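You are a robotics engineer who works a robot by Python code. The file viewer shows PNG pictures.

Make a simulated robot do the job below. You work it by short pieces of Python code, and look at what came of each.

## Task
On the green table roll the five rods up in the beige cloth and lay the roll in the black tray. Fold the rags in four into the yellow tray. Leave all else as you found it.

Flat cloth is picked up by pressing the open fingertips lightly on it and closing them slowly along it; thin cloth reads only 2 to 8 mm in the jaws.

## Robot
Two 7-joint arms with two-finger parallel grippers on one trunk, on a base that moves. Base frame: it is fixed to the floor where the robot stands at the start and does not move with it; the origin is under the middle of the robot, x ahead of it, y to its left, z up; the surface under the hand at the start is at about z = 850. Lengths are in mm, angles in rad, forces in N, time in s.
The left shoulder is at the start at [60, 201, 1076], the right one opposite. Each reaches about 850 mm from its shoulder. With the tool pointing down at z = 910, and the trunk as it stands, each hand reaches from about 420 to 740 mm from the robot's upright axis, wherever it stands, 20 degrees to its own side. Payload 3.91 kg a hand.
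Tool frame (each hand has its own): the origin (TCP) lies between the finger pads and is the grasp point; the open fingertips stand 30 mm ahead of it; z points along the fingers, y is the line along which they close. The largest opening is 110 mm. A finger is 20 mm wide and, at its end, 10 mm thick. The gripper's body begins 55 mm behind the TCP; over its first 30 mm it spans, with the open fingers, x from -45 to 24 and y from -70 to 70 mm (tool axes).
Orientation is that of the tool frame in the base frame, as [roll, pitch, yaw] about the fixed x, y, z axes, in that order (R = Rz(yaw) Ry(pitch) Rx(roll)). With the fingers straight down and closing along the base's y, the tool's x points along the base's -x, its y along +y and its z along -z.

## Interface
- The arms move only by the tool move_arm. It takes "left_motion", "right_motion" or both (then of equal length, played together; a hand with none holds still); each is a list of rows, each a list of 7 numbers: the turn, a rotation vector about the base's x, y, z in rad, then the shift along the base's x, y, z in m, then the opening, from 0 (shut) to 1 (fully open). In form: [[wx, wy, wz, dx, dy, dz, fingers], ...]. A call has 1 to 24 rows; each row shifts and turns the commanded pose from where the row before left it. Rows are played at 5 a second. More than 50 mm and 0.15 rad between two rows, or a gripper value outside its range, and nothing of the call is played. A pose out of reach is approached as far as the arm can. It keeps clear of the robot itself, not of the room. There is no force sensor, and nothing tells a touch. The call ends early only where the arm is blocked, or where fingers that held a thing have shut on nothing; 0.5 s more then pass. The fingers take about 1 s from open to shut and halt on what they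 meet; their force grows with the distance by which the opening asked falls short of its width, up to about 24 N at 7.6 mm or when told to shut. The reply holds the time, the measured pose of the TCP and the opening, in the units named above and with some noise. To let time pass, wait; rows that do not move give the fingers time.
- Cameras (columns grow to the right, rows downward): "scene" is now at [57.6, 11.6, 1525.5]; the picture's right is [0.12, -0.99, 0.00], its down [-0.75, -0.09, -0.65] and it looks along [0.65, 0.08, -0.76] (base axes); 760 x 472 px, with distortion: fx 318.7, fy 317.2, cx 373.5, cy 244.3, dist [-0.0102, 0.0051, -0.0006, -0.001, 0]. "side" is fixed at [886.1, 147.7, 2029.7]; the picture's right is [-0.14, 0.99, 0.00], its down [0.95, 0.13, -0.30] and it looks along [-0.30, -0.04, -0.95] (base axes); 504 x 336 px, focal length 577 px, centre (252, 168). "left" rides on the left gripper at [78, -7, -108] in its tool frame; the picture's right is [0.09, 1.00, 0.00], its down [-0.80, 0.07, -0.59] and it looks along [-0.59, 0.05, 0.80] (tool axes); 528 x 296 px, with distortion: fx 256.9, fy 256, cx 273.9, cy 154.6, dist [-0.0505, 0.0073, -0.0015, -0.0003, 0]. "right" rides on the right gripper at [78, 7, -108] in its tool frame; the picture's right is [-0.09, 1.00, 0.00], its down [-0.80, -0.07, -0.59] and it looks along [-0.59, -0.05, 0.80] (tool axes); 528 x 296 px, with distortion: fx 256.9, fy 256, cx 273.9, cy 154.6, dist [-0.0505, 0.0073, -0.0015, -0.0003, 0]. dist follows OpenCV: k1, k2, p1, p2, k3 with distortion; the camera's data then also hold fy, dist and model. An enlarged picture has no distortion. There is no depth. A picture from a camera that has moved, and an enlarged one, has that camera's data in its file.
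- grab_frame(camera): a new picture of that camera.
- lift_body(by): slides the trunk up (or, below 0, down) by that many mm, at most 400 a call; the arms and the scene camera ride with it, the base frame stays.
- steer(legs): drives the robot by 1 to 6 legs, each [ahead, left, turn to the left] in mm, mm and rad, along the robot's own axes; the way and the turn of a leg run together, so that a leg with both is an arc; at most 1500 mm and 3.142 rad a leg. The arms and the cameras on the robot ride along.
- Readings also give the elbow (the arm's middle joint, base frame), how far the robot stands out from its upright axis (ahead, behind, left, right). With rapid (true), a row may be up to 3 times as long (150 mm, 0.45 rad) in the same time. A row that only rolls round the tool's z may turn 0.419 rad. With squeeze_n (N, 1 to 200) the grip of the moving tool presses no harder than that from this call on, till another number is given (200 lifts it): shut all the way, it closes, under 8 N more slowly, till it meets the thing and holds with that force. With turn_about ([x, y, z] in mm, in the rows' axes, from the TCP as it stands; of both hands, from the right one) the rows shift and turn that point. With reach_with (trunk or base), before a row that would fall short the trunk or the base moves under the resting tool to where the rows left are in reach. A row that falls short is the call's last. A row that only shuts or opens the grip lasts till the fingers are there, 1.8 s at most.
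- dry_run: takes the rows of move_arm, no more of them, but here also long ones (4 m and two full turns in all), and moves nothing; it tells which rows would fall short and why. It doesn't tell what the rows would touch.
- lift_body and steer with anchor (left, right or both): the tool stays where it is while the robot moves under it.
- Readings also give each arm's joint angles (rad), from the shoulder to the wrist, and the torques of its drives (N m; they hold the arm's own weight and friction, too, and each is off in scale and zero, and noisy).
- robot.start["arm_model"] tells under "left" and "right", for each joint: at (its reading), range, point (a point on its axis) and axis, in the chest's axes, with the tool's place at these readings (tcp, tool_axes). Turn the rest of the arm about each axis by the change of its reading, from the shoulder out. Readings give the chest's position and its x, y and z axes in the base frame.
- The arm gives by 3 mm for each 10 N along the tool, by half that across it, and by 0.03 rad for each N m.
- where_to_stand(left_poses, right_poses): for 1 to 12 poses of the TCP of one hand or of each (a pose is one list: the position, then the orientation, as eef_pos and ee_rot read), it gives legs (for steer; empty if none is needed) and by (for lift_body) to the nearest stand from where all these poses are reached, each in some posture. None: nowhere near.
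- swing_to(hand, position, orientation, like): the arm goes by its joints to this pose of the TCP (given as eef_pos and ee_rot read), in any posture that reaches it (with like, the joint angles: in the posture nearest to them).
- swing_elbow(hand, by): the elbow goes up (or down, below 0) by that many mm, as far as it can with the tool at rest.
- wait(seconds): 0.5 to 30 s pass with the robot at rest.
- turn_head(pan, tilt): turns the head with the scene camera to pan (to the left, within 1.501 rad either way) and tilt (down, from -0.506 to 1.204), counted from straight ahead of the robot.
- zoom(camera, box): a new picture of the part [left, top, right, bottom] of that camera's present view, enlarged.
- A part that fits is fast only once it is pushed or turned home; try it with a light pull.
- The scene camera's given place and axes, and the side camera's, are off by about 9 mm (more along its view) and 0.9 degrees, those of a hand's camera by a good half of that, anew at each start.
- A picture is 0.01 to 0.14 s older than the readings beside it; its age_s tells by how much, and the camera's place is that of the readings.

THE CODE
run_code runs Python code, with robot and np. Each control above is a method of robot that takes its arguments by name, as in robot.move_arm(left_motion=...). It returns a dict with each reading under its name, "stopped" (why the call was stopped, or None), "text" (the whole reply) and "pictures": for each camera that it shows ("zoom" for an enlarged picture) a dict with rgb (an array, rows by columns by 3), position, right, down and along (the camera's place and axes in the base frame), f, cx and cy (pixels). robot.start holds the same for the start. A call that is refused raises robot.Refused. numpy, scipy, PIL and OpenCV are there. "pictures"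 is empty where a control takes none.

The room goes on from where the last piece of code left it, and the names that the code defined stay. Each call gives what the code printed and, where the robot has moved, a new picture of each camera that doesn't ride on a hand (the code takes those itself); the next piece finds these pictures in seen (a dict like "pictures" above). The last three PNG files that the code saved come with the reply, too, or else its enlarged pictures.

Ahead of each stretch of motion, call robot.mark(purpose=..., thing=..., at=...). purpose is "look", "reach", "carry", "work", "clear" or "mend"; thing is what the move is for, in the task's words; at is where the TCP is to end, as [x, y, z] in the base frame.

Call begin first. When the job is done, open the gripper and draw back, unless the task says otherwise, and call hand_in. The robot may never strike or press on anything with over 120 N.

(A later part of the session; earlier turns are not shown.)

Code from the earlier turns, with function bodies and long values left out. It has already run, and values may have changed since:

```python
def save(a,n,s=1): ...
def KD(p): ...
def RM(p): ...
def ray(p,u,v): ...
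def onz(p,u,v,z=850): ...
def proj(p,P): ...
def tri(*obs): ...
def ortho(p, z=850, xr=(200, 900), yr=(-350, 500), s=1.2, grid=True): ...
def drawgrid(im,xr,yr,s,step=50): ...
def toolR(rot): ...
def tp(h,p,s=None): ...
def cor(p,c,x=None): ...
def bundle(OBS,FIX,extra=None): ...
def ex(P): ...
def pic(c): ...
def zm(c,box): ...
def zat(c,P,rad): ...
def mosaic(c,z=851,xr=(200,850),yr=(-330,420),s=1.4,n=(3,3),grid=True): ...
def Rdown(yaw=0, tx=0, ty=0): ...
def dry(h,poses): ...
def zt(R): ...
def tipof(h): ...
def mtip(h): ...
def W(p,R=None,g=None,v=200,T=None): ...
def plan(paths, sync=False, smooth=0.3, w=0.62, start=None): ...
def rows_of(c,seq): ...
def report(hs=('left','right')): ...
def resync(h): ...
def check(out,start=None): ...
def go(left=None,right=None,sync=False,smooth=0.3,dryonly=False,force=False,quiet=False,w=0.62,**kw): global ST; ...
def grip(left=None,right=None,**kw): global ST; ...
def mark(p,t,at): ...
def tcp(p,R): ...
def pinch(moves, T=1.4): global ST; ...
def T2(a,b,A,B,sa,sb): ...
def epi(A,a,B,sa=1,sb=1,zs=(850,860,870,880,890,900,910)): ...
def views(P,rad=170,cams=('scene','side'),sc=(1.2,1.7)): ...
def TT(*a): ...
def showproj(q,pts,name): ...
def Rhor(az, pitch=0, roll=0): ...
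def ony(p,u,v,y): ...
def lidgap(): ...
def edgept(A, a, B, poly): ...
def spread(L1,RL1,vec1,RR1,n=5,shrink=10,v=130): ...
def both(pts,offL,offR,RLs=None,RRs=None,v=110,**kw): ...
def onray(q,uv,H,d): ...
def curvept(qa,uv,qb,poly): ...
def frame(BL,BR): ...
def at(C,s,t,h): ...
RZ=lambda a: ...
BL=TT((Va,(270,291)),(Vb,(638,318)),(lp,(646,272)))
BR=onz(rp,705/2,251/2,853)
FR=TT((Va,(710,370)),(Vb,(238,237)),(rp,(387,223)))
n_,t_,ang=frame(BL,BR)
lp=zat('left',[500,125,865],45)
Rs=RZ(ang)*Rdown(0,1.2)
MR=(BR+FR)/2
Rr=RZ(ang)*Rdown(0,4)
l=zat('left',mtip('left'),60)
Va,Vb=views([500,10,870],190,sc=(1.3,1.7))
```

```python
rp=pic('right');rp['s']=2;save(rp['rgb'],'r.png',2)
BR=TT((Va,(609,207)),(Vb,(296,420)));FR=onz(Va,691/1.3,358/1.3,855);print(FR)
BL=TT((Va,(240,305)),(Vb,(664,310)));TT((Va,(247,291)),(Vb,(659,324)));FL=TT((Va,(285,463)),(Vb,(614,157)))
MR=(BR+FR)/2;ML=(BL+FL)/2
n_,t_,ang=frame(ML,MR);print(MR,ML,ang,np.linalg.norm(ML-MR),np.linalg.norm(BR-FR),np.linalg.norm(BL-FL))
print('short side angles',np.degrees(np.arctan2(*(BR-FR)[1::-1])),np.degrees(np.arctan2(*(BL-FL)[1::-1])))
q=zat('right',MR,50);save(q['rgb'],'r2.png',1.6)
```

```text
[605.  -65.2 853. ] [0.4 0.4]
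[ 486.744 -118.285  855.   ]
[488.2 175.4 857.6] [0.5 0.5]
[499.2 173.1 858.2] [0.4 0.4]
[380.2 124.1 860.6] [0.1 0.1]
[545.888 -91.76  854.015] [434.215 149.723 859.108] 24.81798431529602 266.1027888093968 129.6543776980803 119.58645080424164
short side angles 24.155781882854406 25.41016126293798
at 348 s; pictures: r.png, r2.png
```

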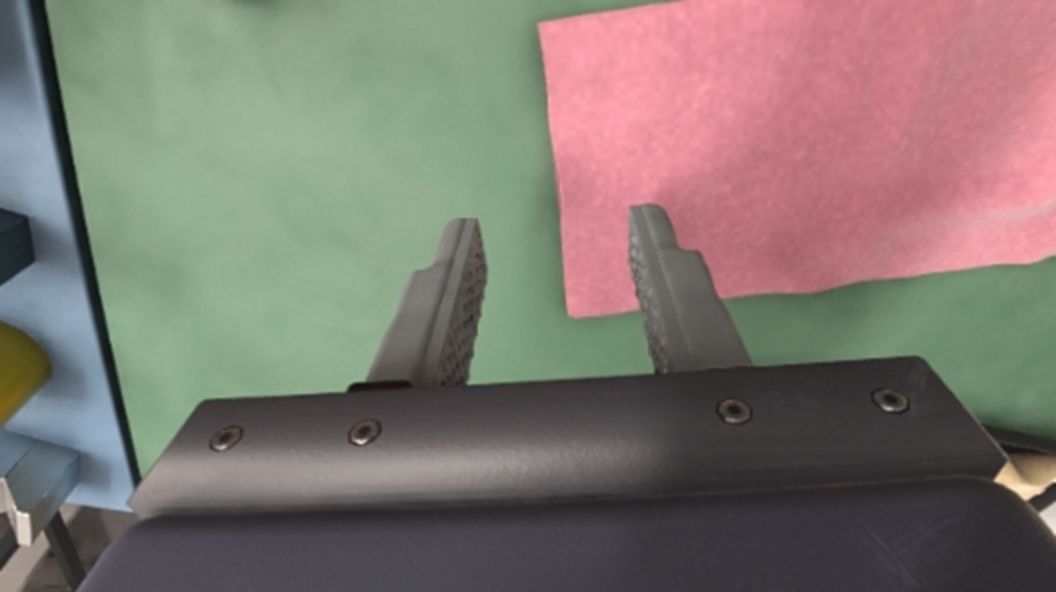

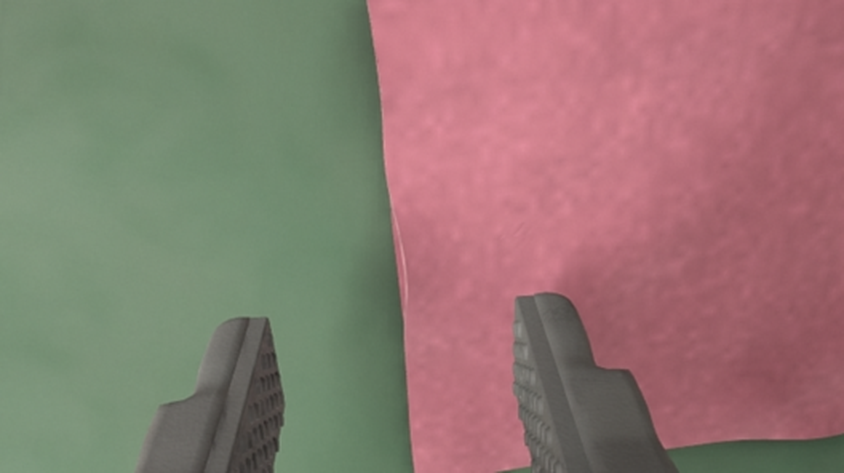

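```python
Rr=RZ(ang)*Rdown(0,3.5)
oR=np.array([1.4,2.3,0])
mark('reach','pink rag (short side)',tcp(at(MR,0,16,0),Rr))
go(right=[W(at(MR,0,16,14)+oR,Rr,39,v=90),W(at(MR,0,16,0)+oR,Rr,39,v=35)],left=[W([598,248,1000],Rdown(23),40,v=90)])
l=zat('right',mtip('right'),50);save(l['rgb'],'r0.png',1.5)
pinch({'right':t_*17+[0,0,0.6]},T=1.8)
report(['right'])
l=zat('right',mtip('right'),50);save(l['rgb'],'r.png',1.5)
q=zat('scene',mtip('right'),90);save(q['rgb'],'s.png',1.2)
```

```text
left tip [597.6 248.  999.2] err [-0.4 -0.  -0.8] rot err 0.003 open 39.6 elbow [293.0, 270.0, 1311.0] q [-0.07  0.76 -0.09  1.06 -0.29  1.33  0.48] tau [ -8.9 -12.7   1.2  -4.6  -0.1  -0.1   0. ]
right tip [539.  -77.1 851.9] err [-1.5 -2.2  1.9] rot err 0.004 open 38.6 elbow [324.0, -193.0, 1286.0] q [-0.3   0.96 -0.12  1.41 -0.25  0.88 -0.04] tau [ -7.2 -13.6   2.   -4.3   0.1  -0.2   0. ]
t 350.3 out [650.0, 290.0, 330.0, 290.0] chest [2.5, 0.5, 1075.5] base [-3.0, -1.9, -0.001]
open 39.6 10.6 None
right tip [531.3 -61.6 852. ] err [-2.1 -2.1  1.4] rot err 0.003 open 10.6 elbow [322.0, -185.0, 1289.0] q [-0.32  0.96 -0.11  1.43 -0.24  0.87 -0.01] tau [ -6.9 -14.3   2.5  -3.9   0.2   0.   -0. ]
t 352.6 out [640.0, 290.0, 330.0, 290.0] chest [2.8, 0.4, 1075.4] base [-3.0, -1.9, -0.001]
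at 353 s; pictures: scene, side, r0.png, r.png, s.png
```

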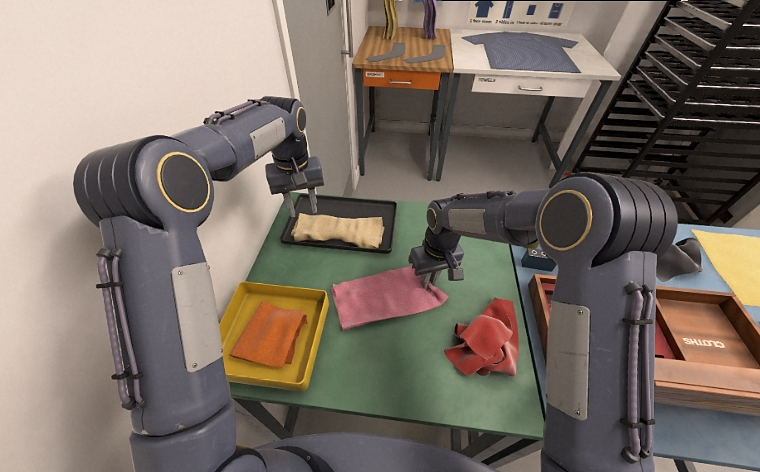

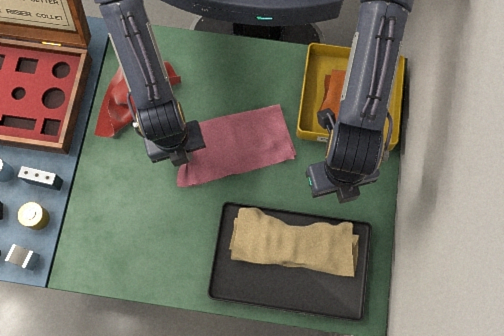

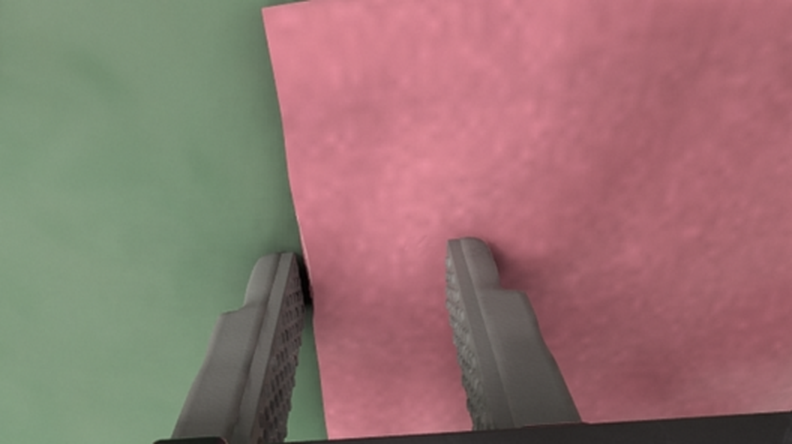

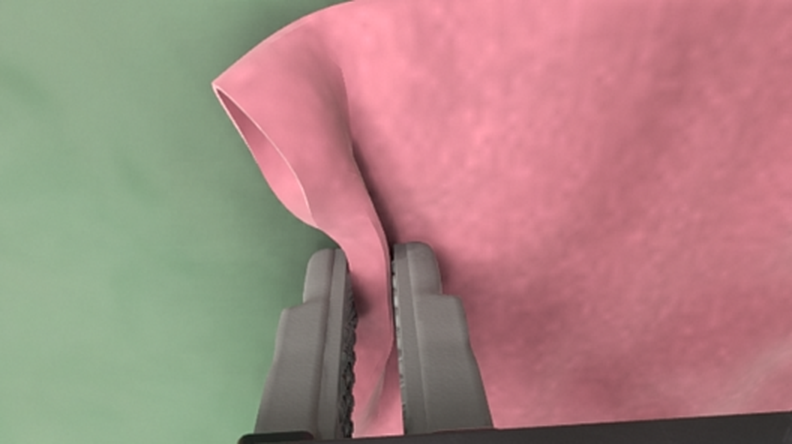

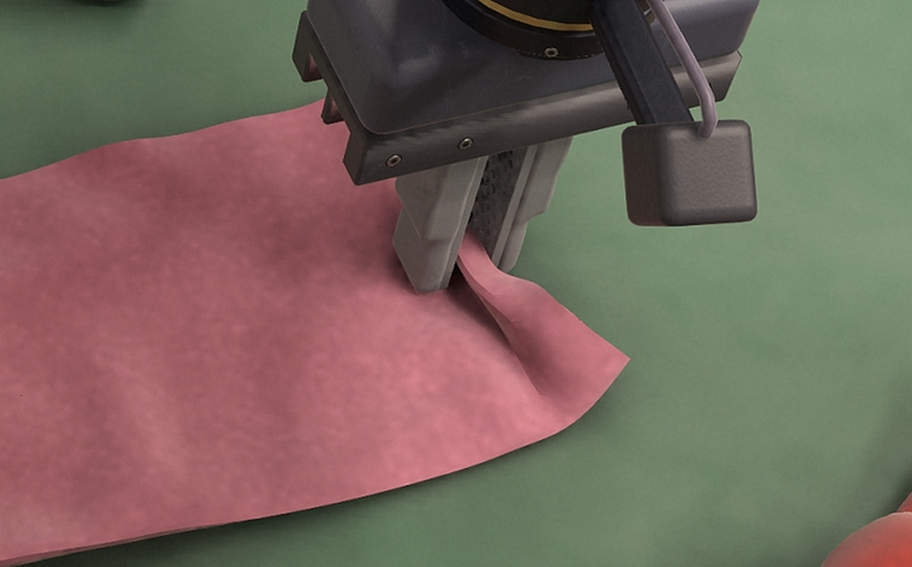

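```python
mark('work','pink rag (second fold)',tcp(at(ML,0,-33,14),Rr))
R2=lambda tx: RZ(ang)*Rdown(0,tx)
go(right=[W(at(MR,0,36,12)+oR,R2(3),v=40),W(at(MR,0,48,42)+oR,R2(0),v=80),W(at(MR,0,82,74)+oR,R2(-4),v=100),W(at(MR,0,130,86)+oR,R2(-8),v=100),W(at(MR,0,180,70)+oR,R2(-12),v=100),W(at(MR,0,212,40)+oR,R2(-14),v=80)])
Va,Vb=views([470,70,870],140,sc=(1.3,1.7))
rp=pic('right');rp['s']=2;save(rp['rgb'],'r.png',2)
```

```text
right tip [456.9 101.5 890.8] err [-1.4 -1.5  0.8] rot err 0.005 open 10.3 elbow [254.0, -36.0, 1298.0] q [-0.87  1.1  -0.2   1.32 -0.35  1.07  0.52] tau [ -5.6 -15.4   1.4  -5.4  -0.1  -0.   -0. ]
t 356.2 out [640.0, 290.0, 330.0, 300.0] chest [2.6, 1.2, 1075.3] base [-3.0, -1.9, -0.001]
at 356 s; pictures: scene, side, v_scene.png, v_side.png, r.png
```

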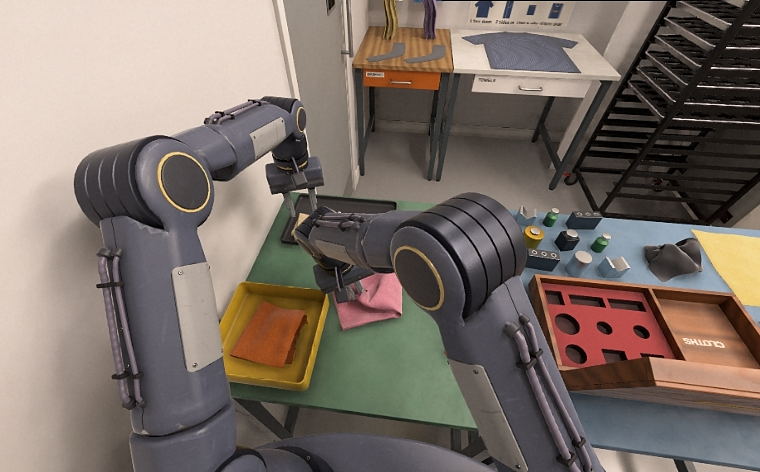

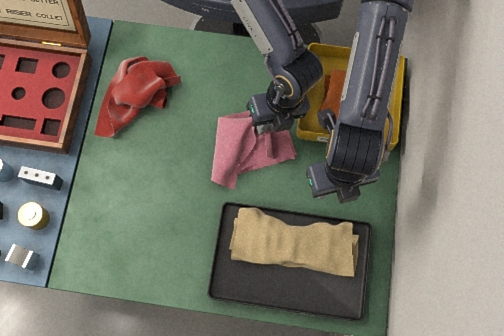

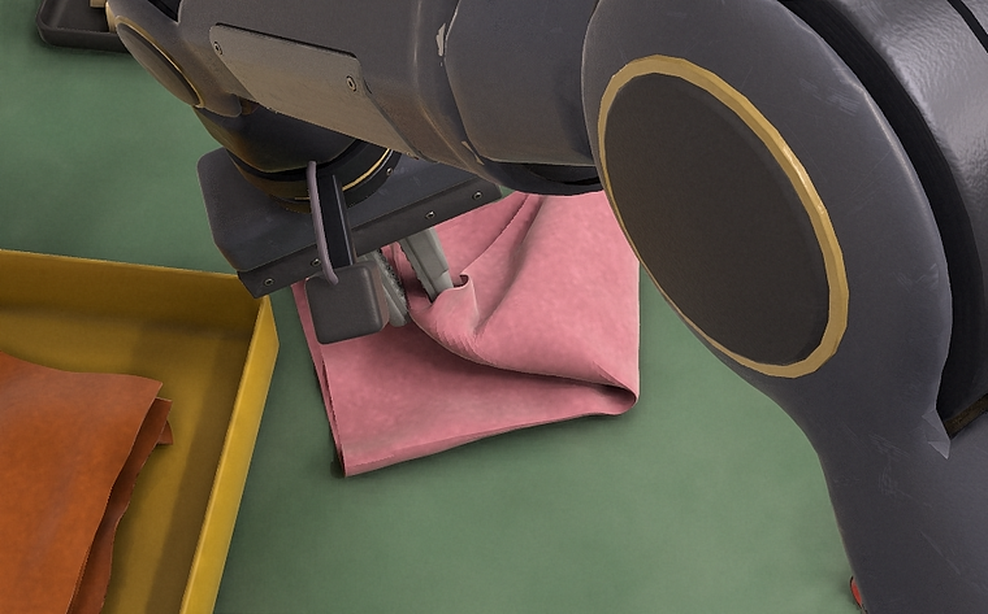

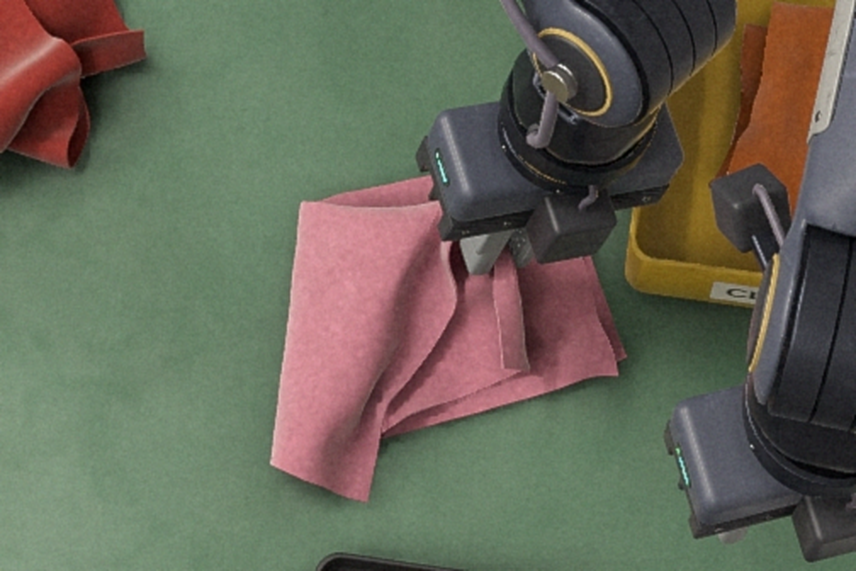

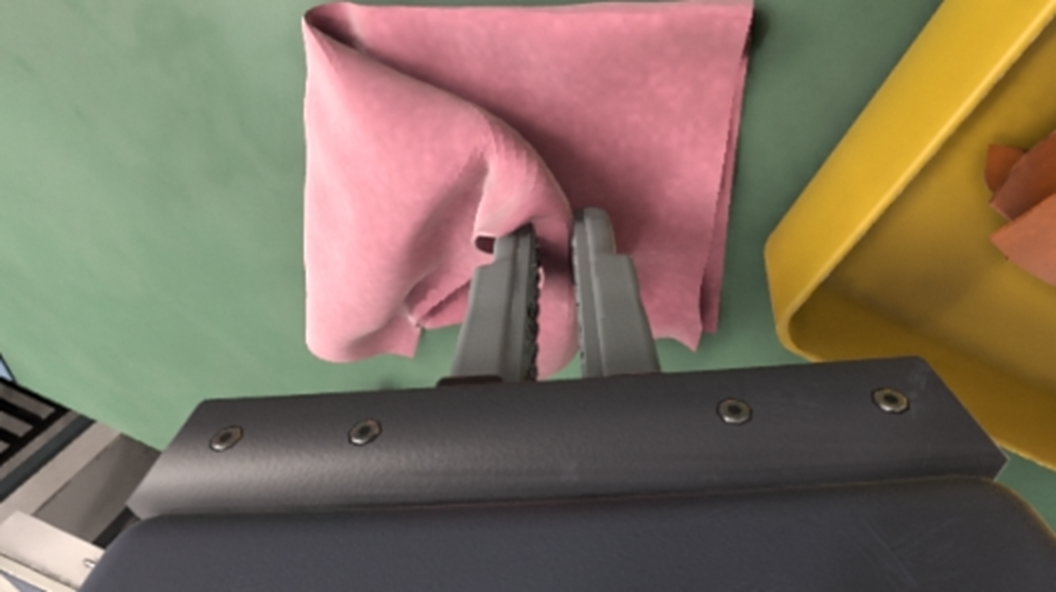

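```python
Va,Vb=views([480,70,875],85,sc=(1.3,1.8))
rz=zm('right',[140,0,380,200]);rz['s']=2.5;save(rz['rgb'],'r.png',2.5)
for uv in [(367,500),(272,463),(301,202),(385,430),(528,370),(626,357),(618,376)]: pass
```

```text
at 356 s; pictures: v_scene.png, v_side.png, r.png
```

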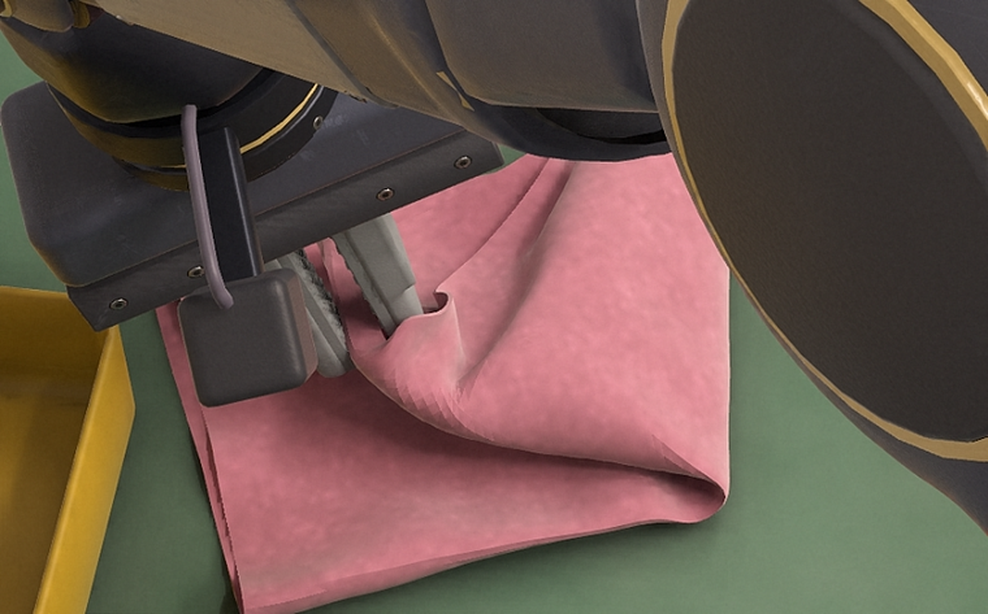

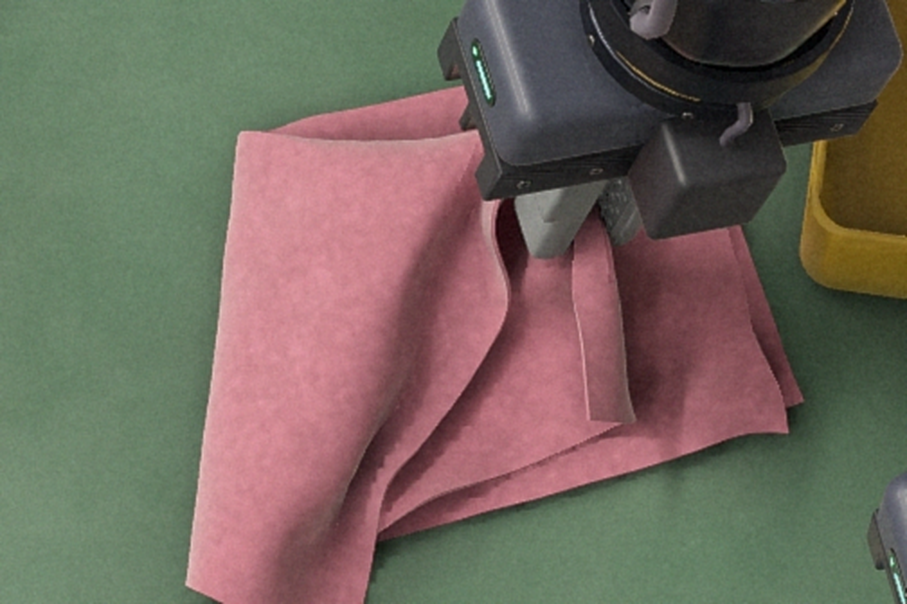

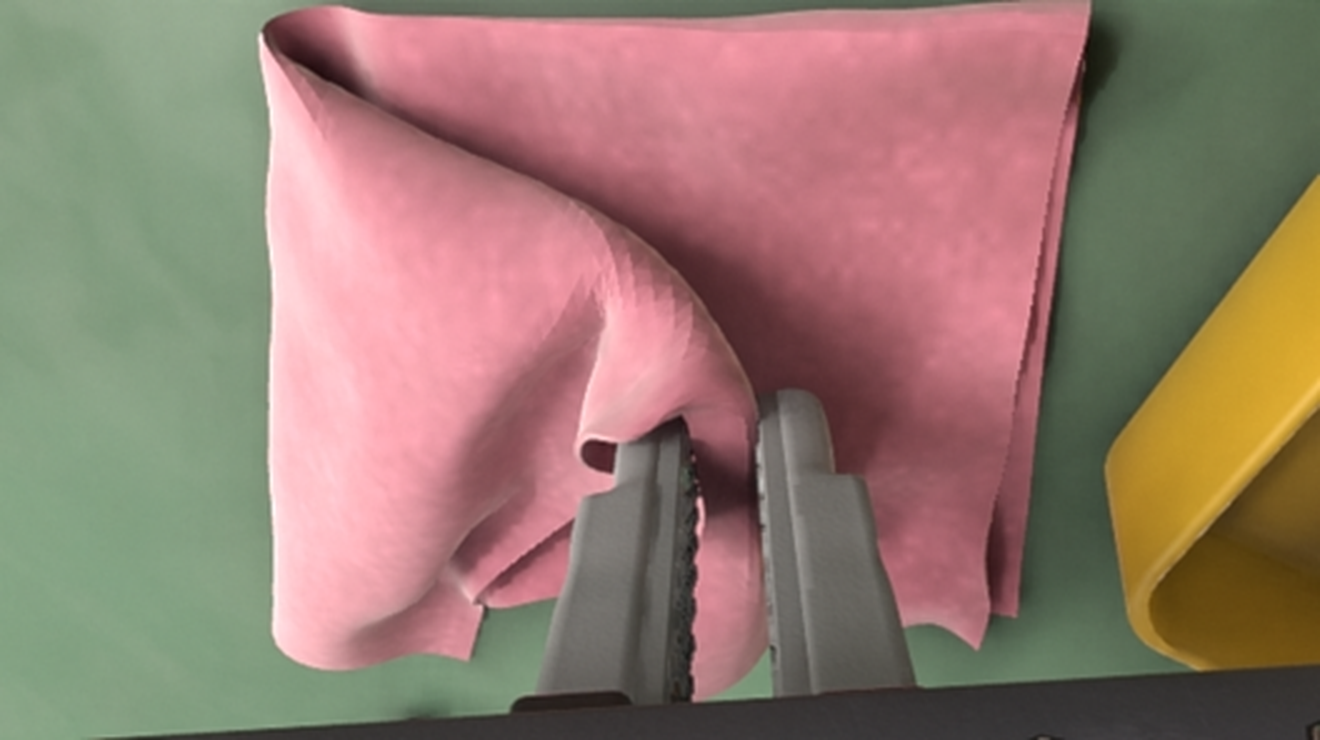

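```python
def st(X): 
    d=np.array(X)-ML;return (round(d@n_),round(d@t_),round(X[2]))
for nm,X in [('BL1',TT((Vb,(803,402)),(rz,(1019,616)))),('BL2',TT((Vb,(788,433)),(rz,(979,650)))),('FL',onz(rz,1090/2.5,2/2.5,860)),('tube',TT((Va,(445,293)),(rz,(583,455)))),('fold near',TT((Va,(724,497)),(rz,(262,40)),(Vb,(240,132)))),('Co',onz(rz,470/2.5,660/2.5,855)),('fold far',TT((Vb,(187,585)),(rz,(275,640))))]:
    print(nm,X.round(0),st(X))
print(st(mtip('right')))
```

```text
[488.3 176.3 855.2] [0.2 0.2]
[499.5 173.  857.9] [0.4 0.4]
[463.8  81.1 902.1] [1.4 1.4]
[433.7  -1.3 865.6] [1.2 2.  1.6]
[578.1   9.6 875.3] [2.3 2.3]
BL1 [488. 176. 855.] (60, 1, 855)
BL2 [499. 173. 858.] (69, -6, 858)
FL [382. 124. 860.] (-58, -1, 860)
tube [464.  81. 902.] (-2, -75, 902)
fold near [434.  -1. 866.] (-64, -137, 866)
Co [578.  58. 855.] (93, -143, 855)
fold far [578.  10. 875.] (72, -188, 875)
(0, -53, 891)
at 356 s; pictures: none, as the robot has not moved
```

```python
go(right=[W(at(MR,0,226,22)+oR,R2(-10),v=60),W(at(MR,0,231,11)+oR,R2(-5),v=40),W(at(MR,0,240,11)+oR,R2(-3),30,T=1.2)])
Va,Vb=views([480,70,875],95,sc=(1.3,1.8))
rz=zm('right',[110,0,400,200]);rz['s']=2.3;save(rz['rgb'],'r.png',2.3)
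```

```text
right tip [445.5 126.7 861.4] err [-1.1 -1.7  0.4] rot err 0.004 open 30.4 elbow [276.0, -51.0, 1288.0] q [-0.78  1.12 -0.11  1.35 -0.27  0.93  0.47] tau [ -5.8 -15.9   1.9  -5.    0.1  -0.   -0.1]
t 358.6 out [640.0, 290.0, 330.0, 300.0] chest [2.6, 1.1, 1075.3] base [-3.0, -1.9, -0.001]
at 359 s; pictures: scene, side, v_scene.png, v_side.png, r.png
```

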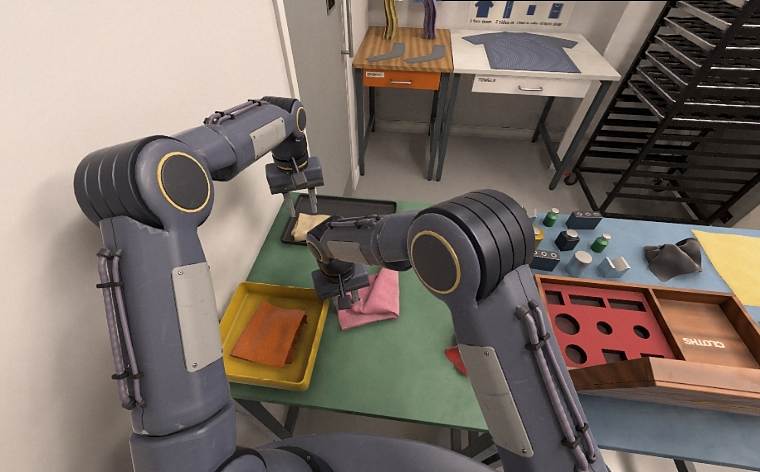

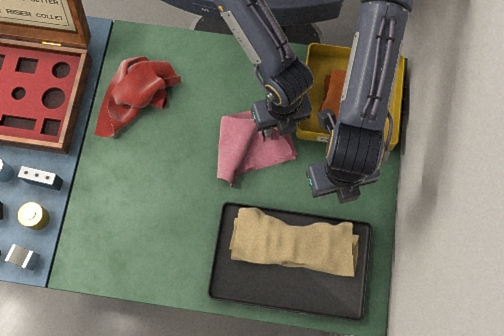

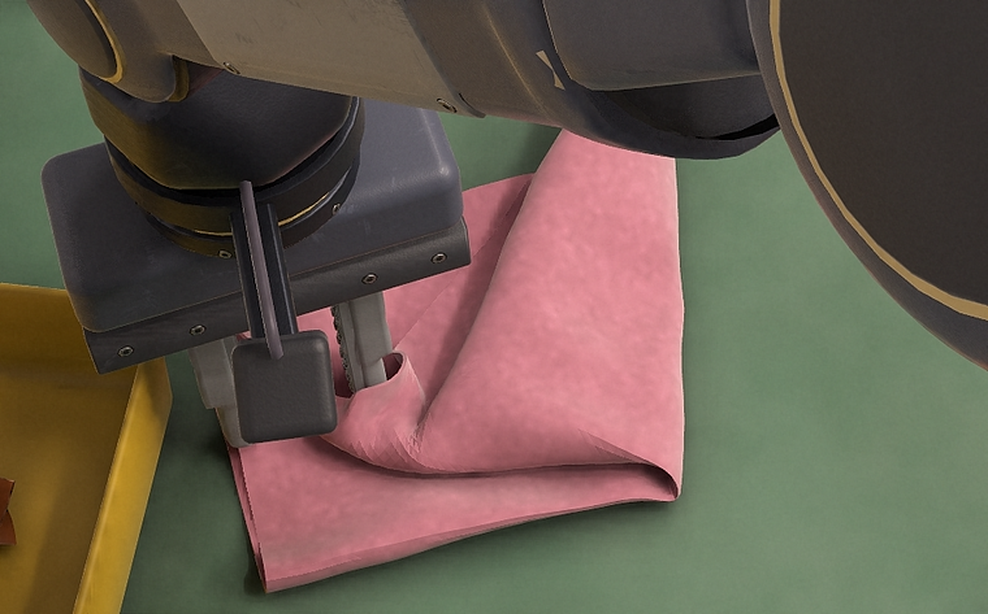

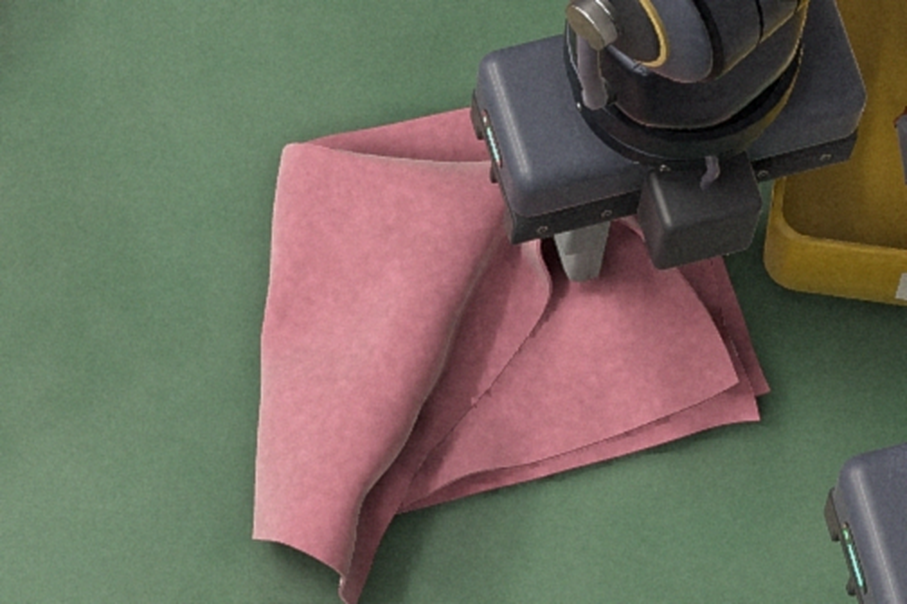

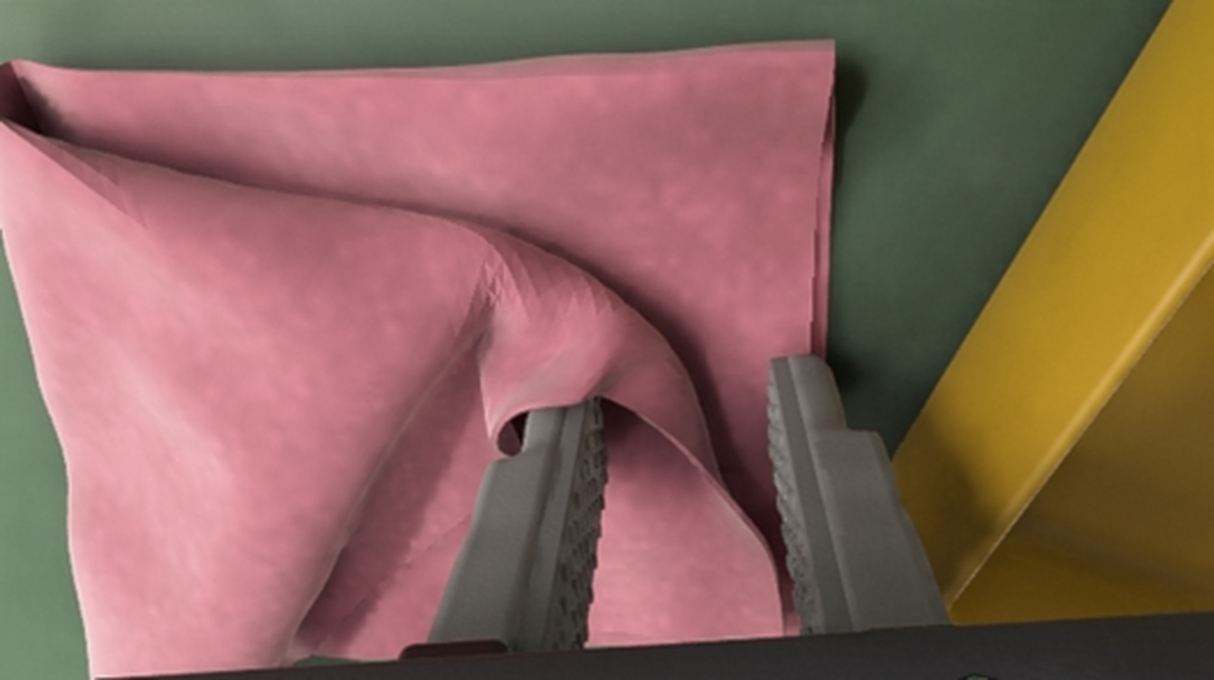

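```python
mark('mend','pink rag (straighten the outer layer)',tcp(at(ML,-48,-12,13),R2(-3)))
go(right=[W(at(ML,-30,-22,13)+oR,R2(-3),26,v=35)])
Va,Vb=views([480,70,875],105,sc=(1.3,1.8))
rz=zm('right',[110,0,400,200]);rz['s']=2.3;save(rz['rgb'],'r.png',2.3)
```

```text
right tip [416.4 118.1 863.2] err [-1.2 -1.4  0.2] rot err 0.004 open 26.5 elbow [262.0, -56.0, 1305.0] q [-0.82  1.06 -0.12  1.48 -0.27  0.87  0.51] tau [ -5.6 -15.    1.9  -4.8  -0.    0.   -0. ]
t 360.4 out [650.0, 290.0, 330.0, 300.0] chest [2.6, 1.1, 1075.3] base [-3.0, -1.9, -0.001]
at 360 s; pictures: scene, side, v_scene.png, v_side.png, r.png
```

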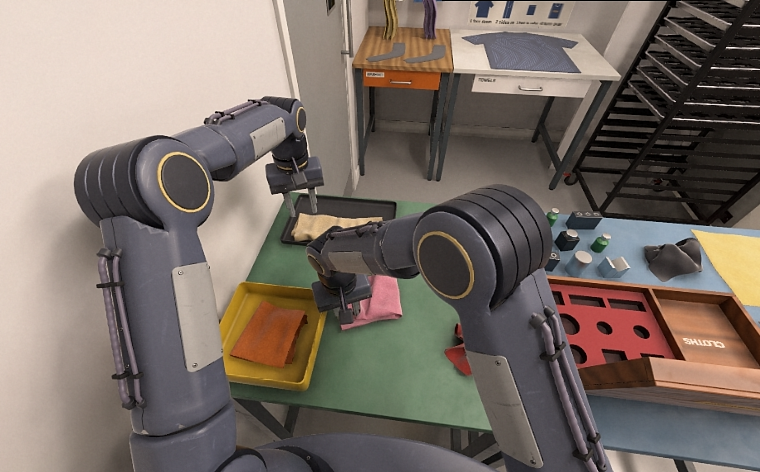

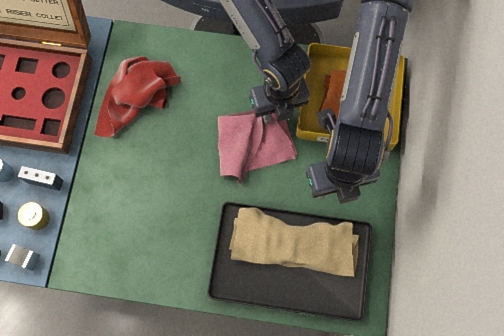

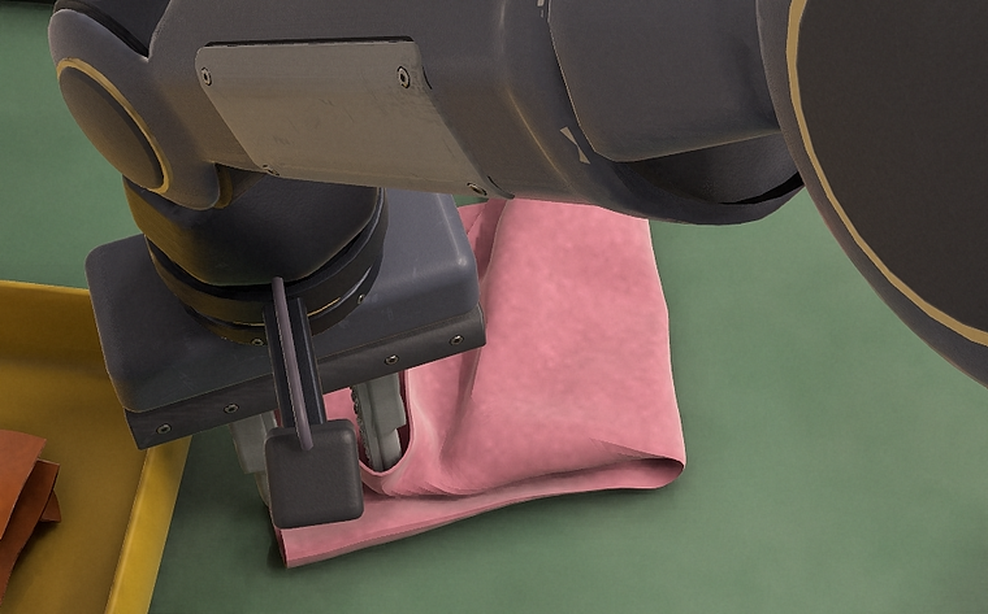

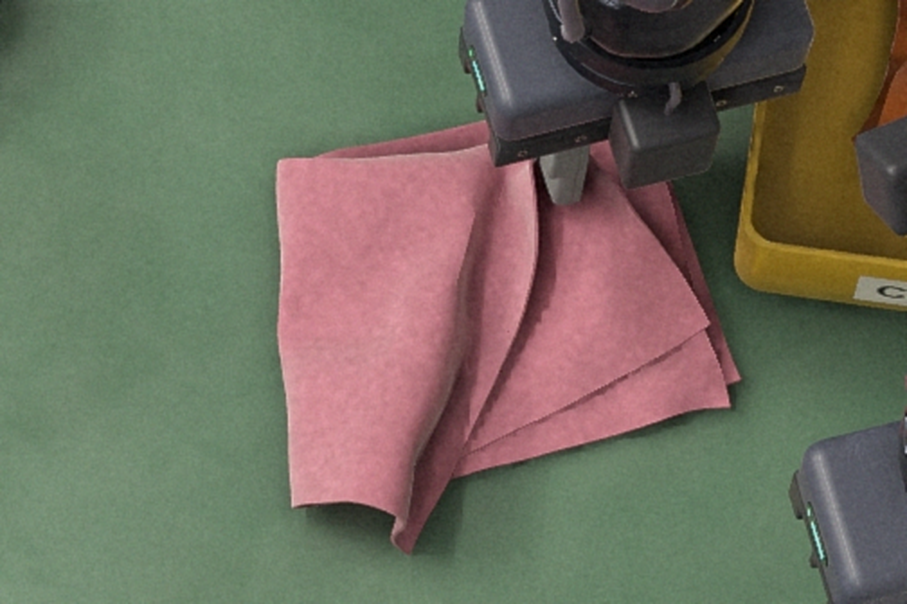

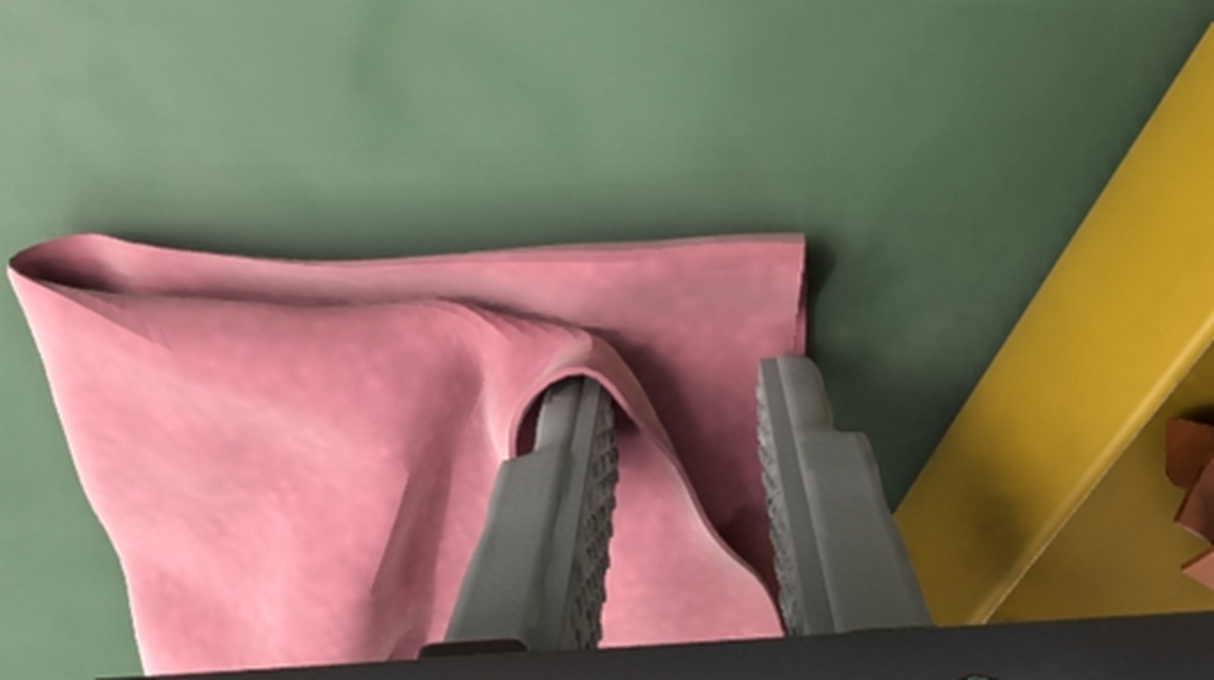

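```python
mark('clear','pink rag',tcp([540,-215,1000],Rdown(-40)))
go(right=[W(at(ML,-36,-13,22)+oR,R2(-3),26,v=50),W(at(ML,-34,-12,60)+oR,R2(-3),26,v=100),W([470,20,985],Rdown(5),30),W([540,-215,1000],Rdown(-40),30)])
lidgap()
Va,Vb=views([495,80,865],115,sc=(1.4,1.9))
lp=zat('left',[495,80,865],115);lp['s']=2;save(lp['rgb'],'l.png',2)
```

```text
right tip [ 538.9 -217.6 1000.1] err [-1.1 -2.6  0.1] rot err 0.004 open 30.4 elbow [248.0, -229.0, 1355.0] q [-0.36  0.64 -0.44  1.37 -0.1   1.18  0.73] tau [ -7.  -12.2   1.3  -5.5  -0.   -0.1   0. ]
t 364.0 out [640.0, 290.0, 330.0, 290.0] chest [2.7, 0.2, 1075.4] base [-3.0, -1.9, -0.001]
lid gap 90
at 364 s; pictures: scene, side, v_scene.png, v_side.png, l.png
```

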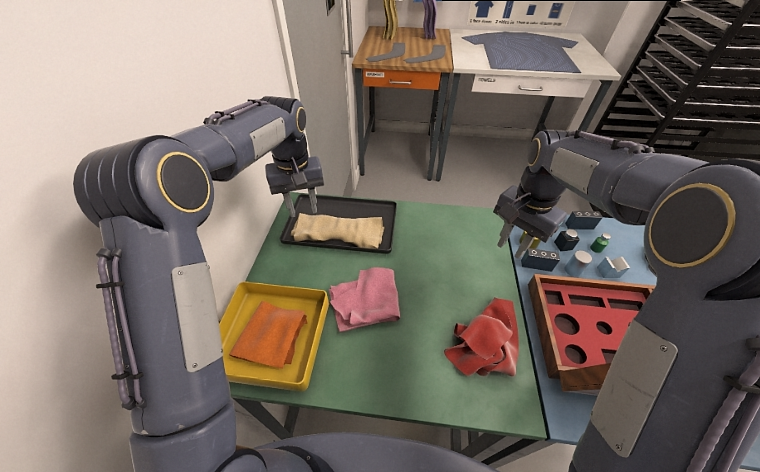

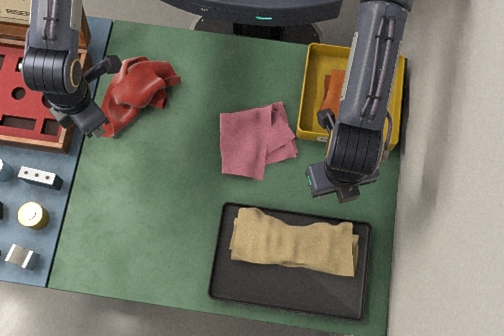

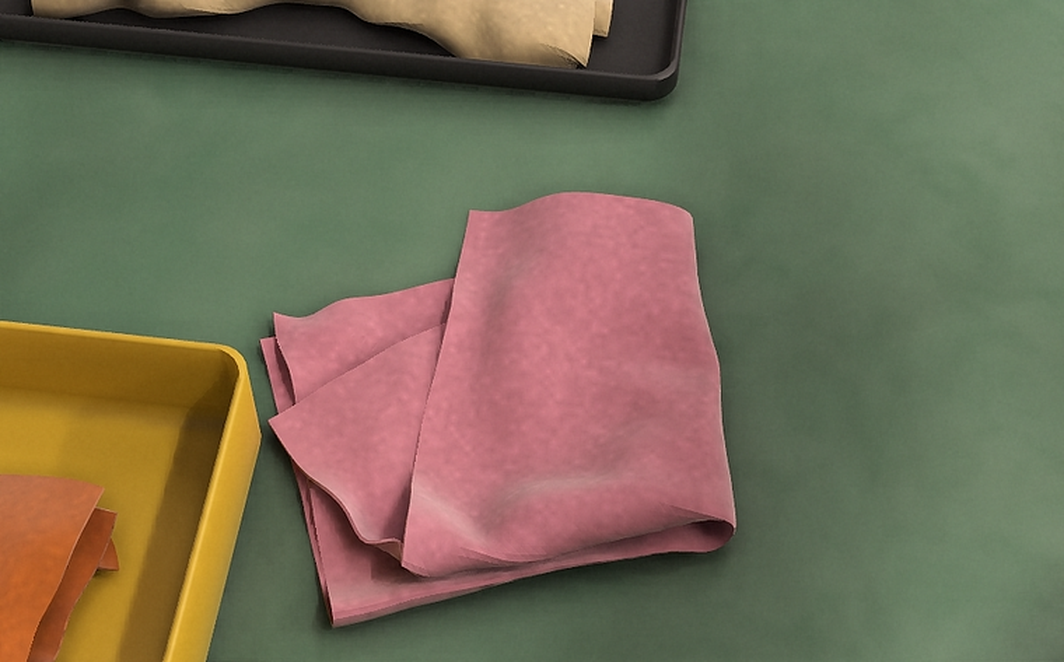

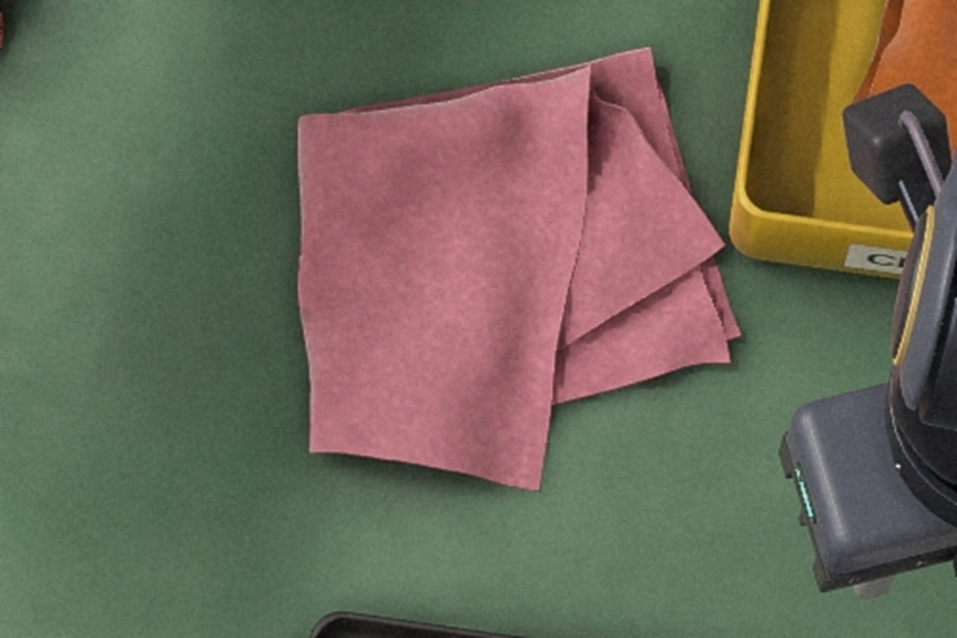

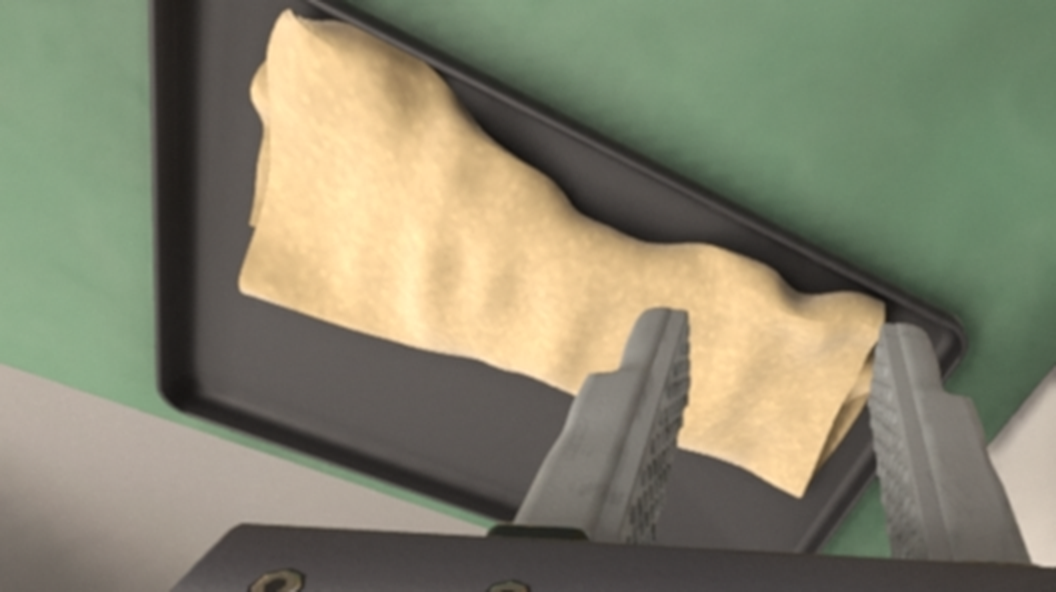

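```python
pts={'Co':((469,210),(539,490)),'Ci':((269,421),(724,245)),'BL1':((261,340),(741,337)),'BL2':((274,313),(730,362)),'FL':((333,626),(651,48)),'flap near':((402,565),(590,65)),'O':((735,530),(300,118)),'fold far':((691,215),(310,451)),'kink':((370,543),(622,108)),'x1':((443,325),(565,347)),'x2':((453,280),(552,405))}
G={}
for k,(a,b) in pts.items():
    G[k]=TT((Va,a),(Vb,b));print('   ',k,st(G[k]))
for k in G:
    d=G[k]-G['O'];print(k,round(np.degrees(np.arctan2(d[1],d[0]))),round(np.hypot(d[0],d[1])))
```

```text
[554.5 112.6 853.3] [0.4 0.4]
    Co (94, -84, 853)
[449.1 167.9 859.3] [0. 0.]
    Ci (21, 10, 859)
[483.9 179.1 856.4] [0.1 0.1]
    BL1 (57, 6, 856)
[495.  176.4 858.2] [0. 0.]
    BL2 (66, -1, 858)
[373.9 129.1 862.6] [0.1 0.1]
    FL (-63, 7, 863)
[391.  107.6 877.7] [0.6 0.6]
    flap near (-57, -20, 878)
[424.5  -0.1 864.8] [0.6 0.6]
    O (-72, -132, 865)
[555.4  26.4 863.5] [0.8 0.8]
    fold far (58, -163, 863)
[402.5 121.7 867.6] [0.2 0.2]
    kink (-41, -12, 868)
[498.3 113.7 857.2] [0.1 0.1]
    x1 (43, -60, 857)
[520.8 112.9 854.2] [0.8 0.8]
    x2 (63, -70, 854)
Co 41 172
Ci 82 170
BL1 72 189
BL2 68 190
FL 111 139
flap near 107 113
O 0 0
fold far 11 134
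kink 100 124
x1 57 136
x2 50 148
at 364 s; pictures: none, as the robot has not moved
```

```python
A=np.array([386.1,127.5,0]);B0=np.array([448.3,143.,0]);B1=np.array([478.,137.,0]);oL=np.array([0.7,0.4,0])
def AB(A,B,z,tilt):
    d=B-A;a=np.degrees(np.arctan2(d[1],d[0]))
    return dict(p=(A+B)/2+[0,0,z]+oL,R=RZ(a)*Rdown(-90,0,-tilt),g=np.linalg.norm(d)-10)
mark('mend','pink rag (inner layer)',tcp((A+B1)/2+[0,0,854],Rdown(-84)))
go(left=[W([470,160,950],Rdown(-55),50),W(**AB(A,B0,885,1.7),v=130),W(**AB(A,B0,853.0,1.7),v=45)])
l=pic('left');save(l['rgb'],'l0.png',1.6)
go(left=[W(**AB(A,(B0+B1)/2+[0,2,0],853.0,1.5),T=0.8),W(**AB(A,B1,853.0,1.3),T=0.8)],smooth=0)
l=pic('left');save(l['rgb'],'l.png',1.6)
q=zat('scene',[450,120,860],110);save(q['rgb'],'s.png',1.2)
```

```text
left tip [416.8 135.2 853.7] err [-1.1 -0.4  0.7] rot err 0.006 open 54.5 elbow [269.0, 276.0, 1330.0] q [-0.08  0.67  0.14  1.99 -0.74  0.68 -0.51] tau [-6.  -8.6  1.8 -2.3 -0.1  0.   0.1]
t 368.4 out [590.0, 290.0, 340.0, 290.0] chest [2.3, -0.1, 1075.5] base [-3.0, -1.9, -0.001]
left tip [431.9 132.4 853.6] err [-0.9 -0.3  0.6] rot err 0.004 open 82.8 elbow [278.0, 280.0, 1322.0] q [-0.05  0.7   0.18  1.92 -0.75  0.72 -0.66] tau [-7.1 -9.1  2.1 -2.6 -0.2 -0.2  0. ]
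t 370.3 out [590.0, 290.0, 350.0, 290.0] chest [2.3, 0.0, 1075.4] base [-3.0, -1.9, -0.001]
at 370 s; pictures: scene, side, l0.png, l.png, s.png
```

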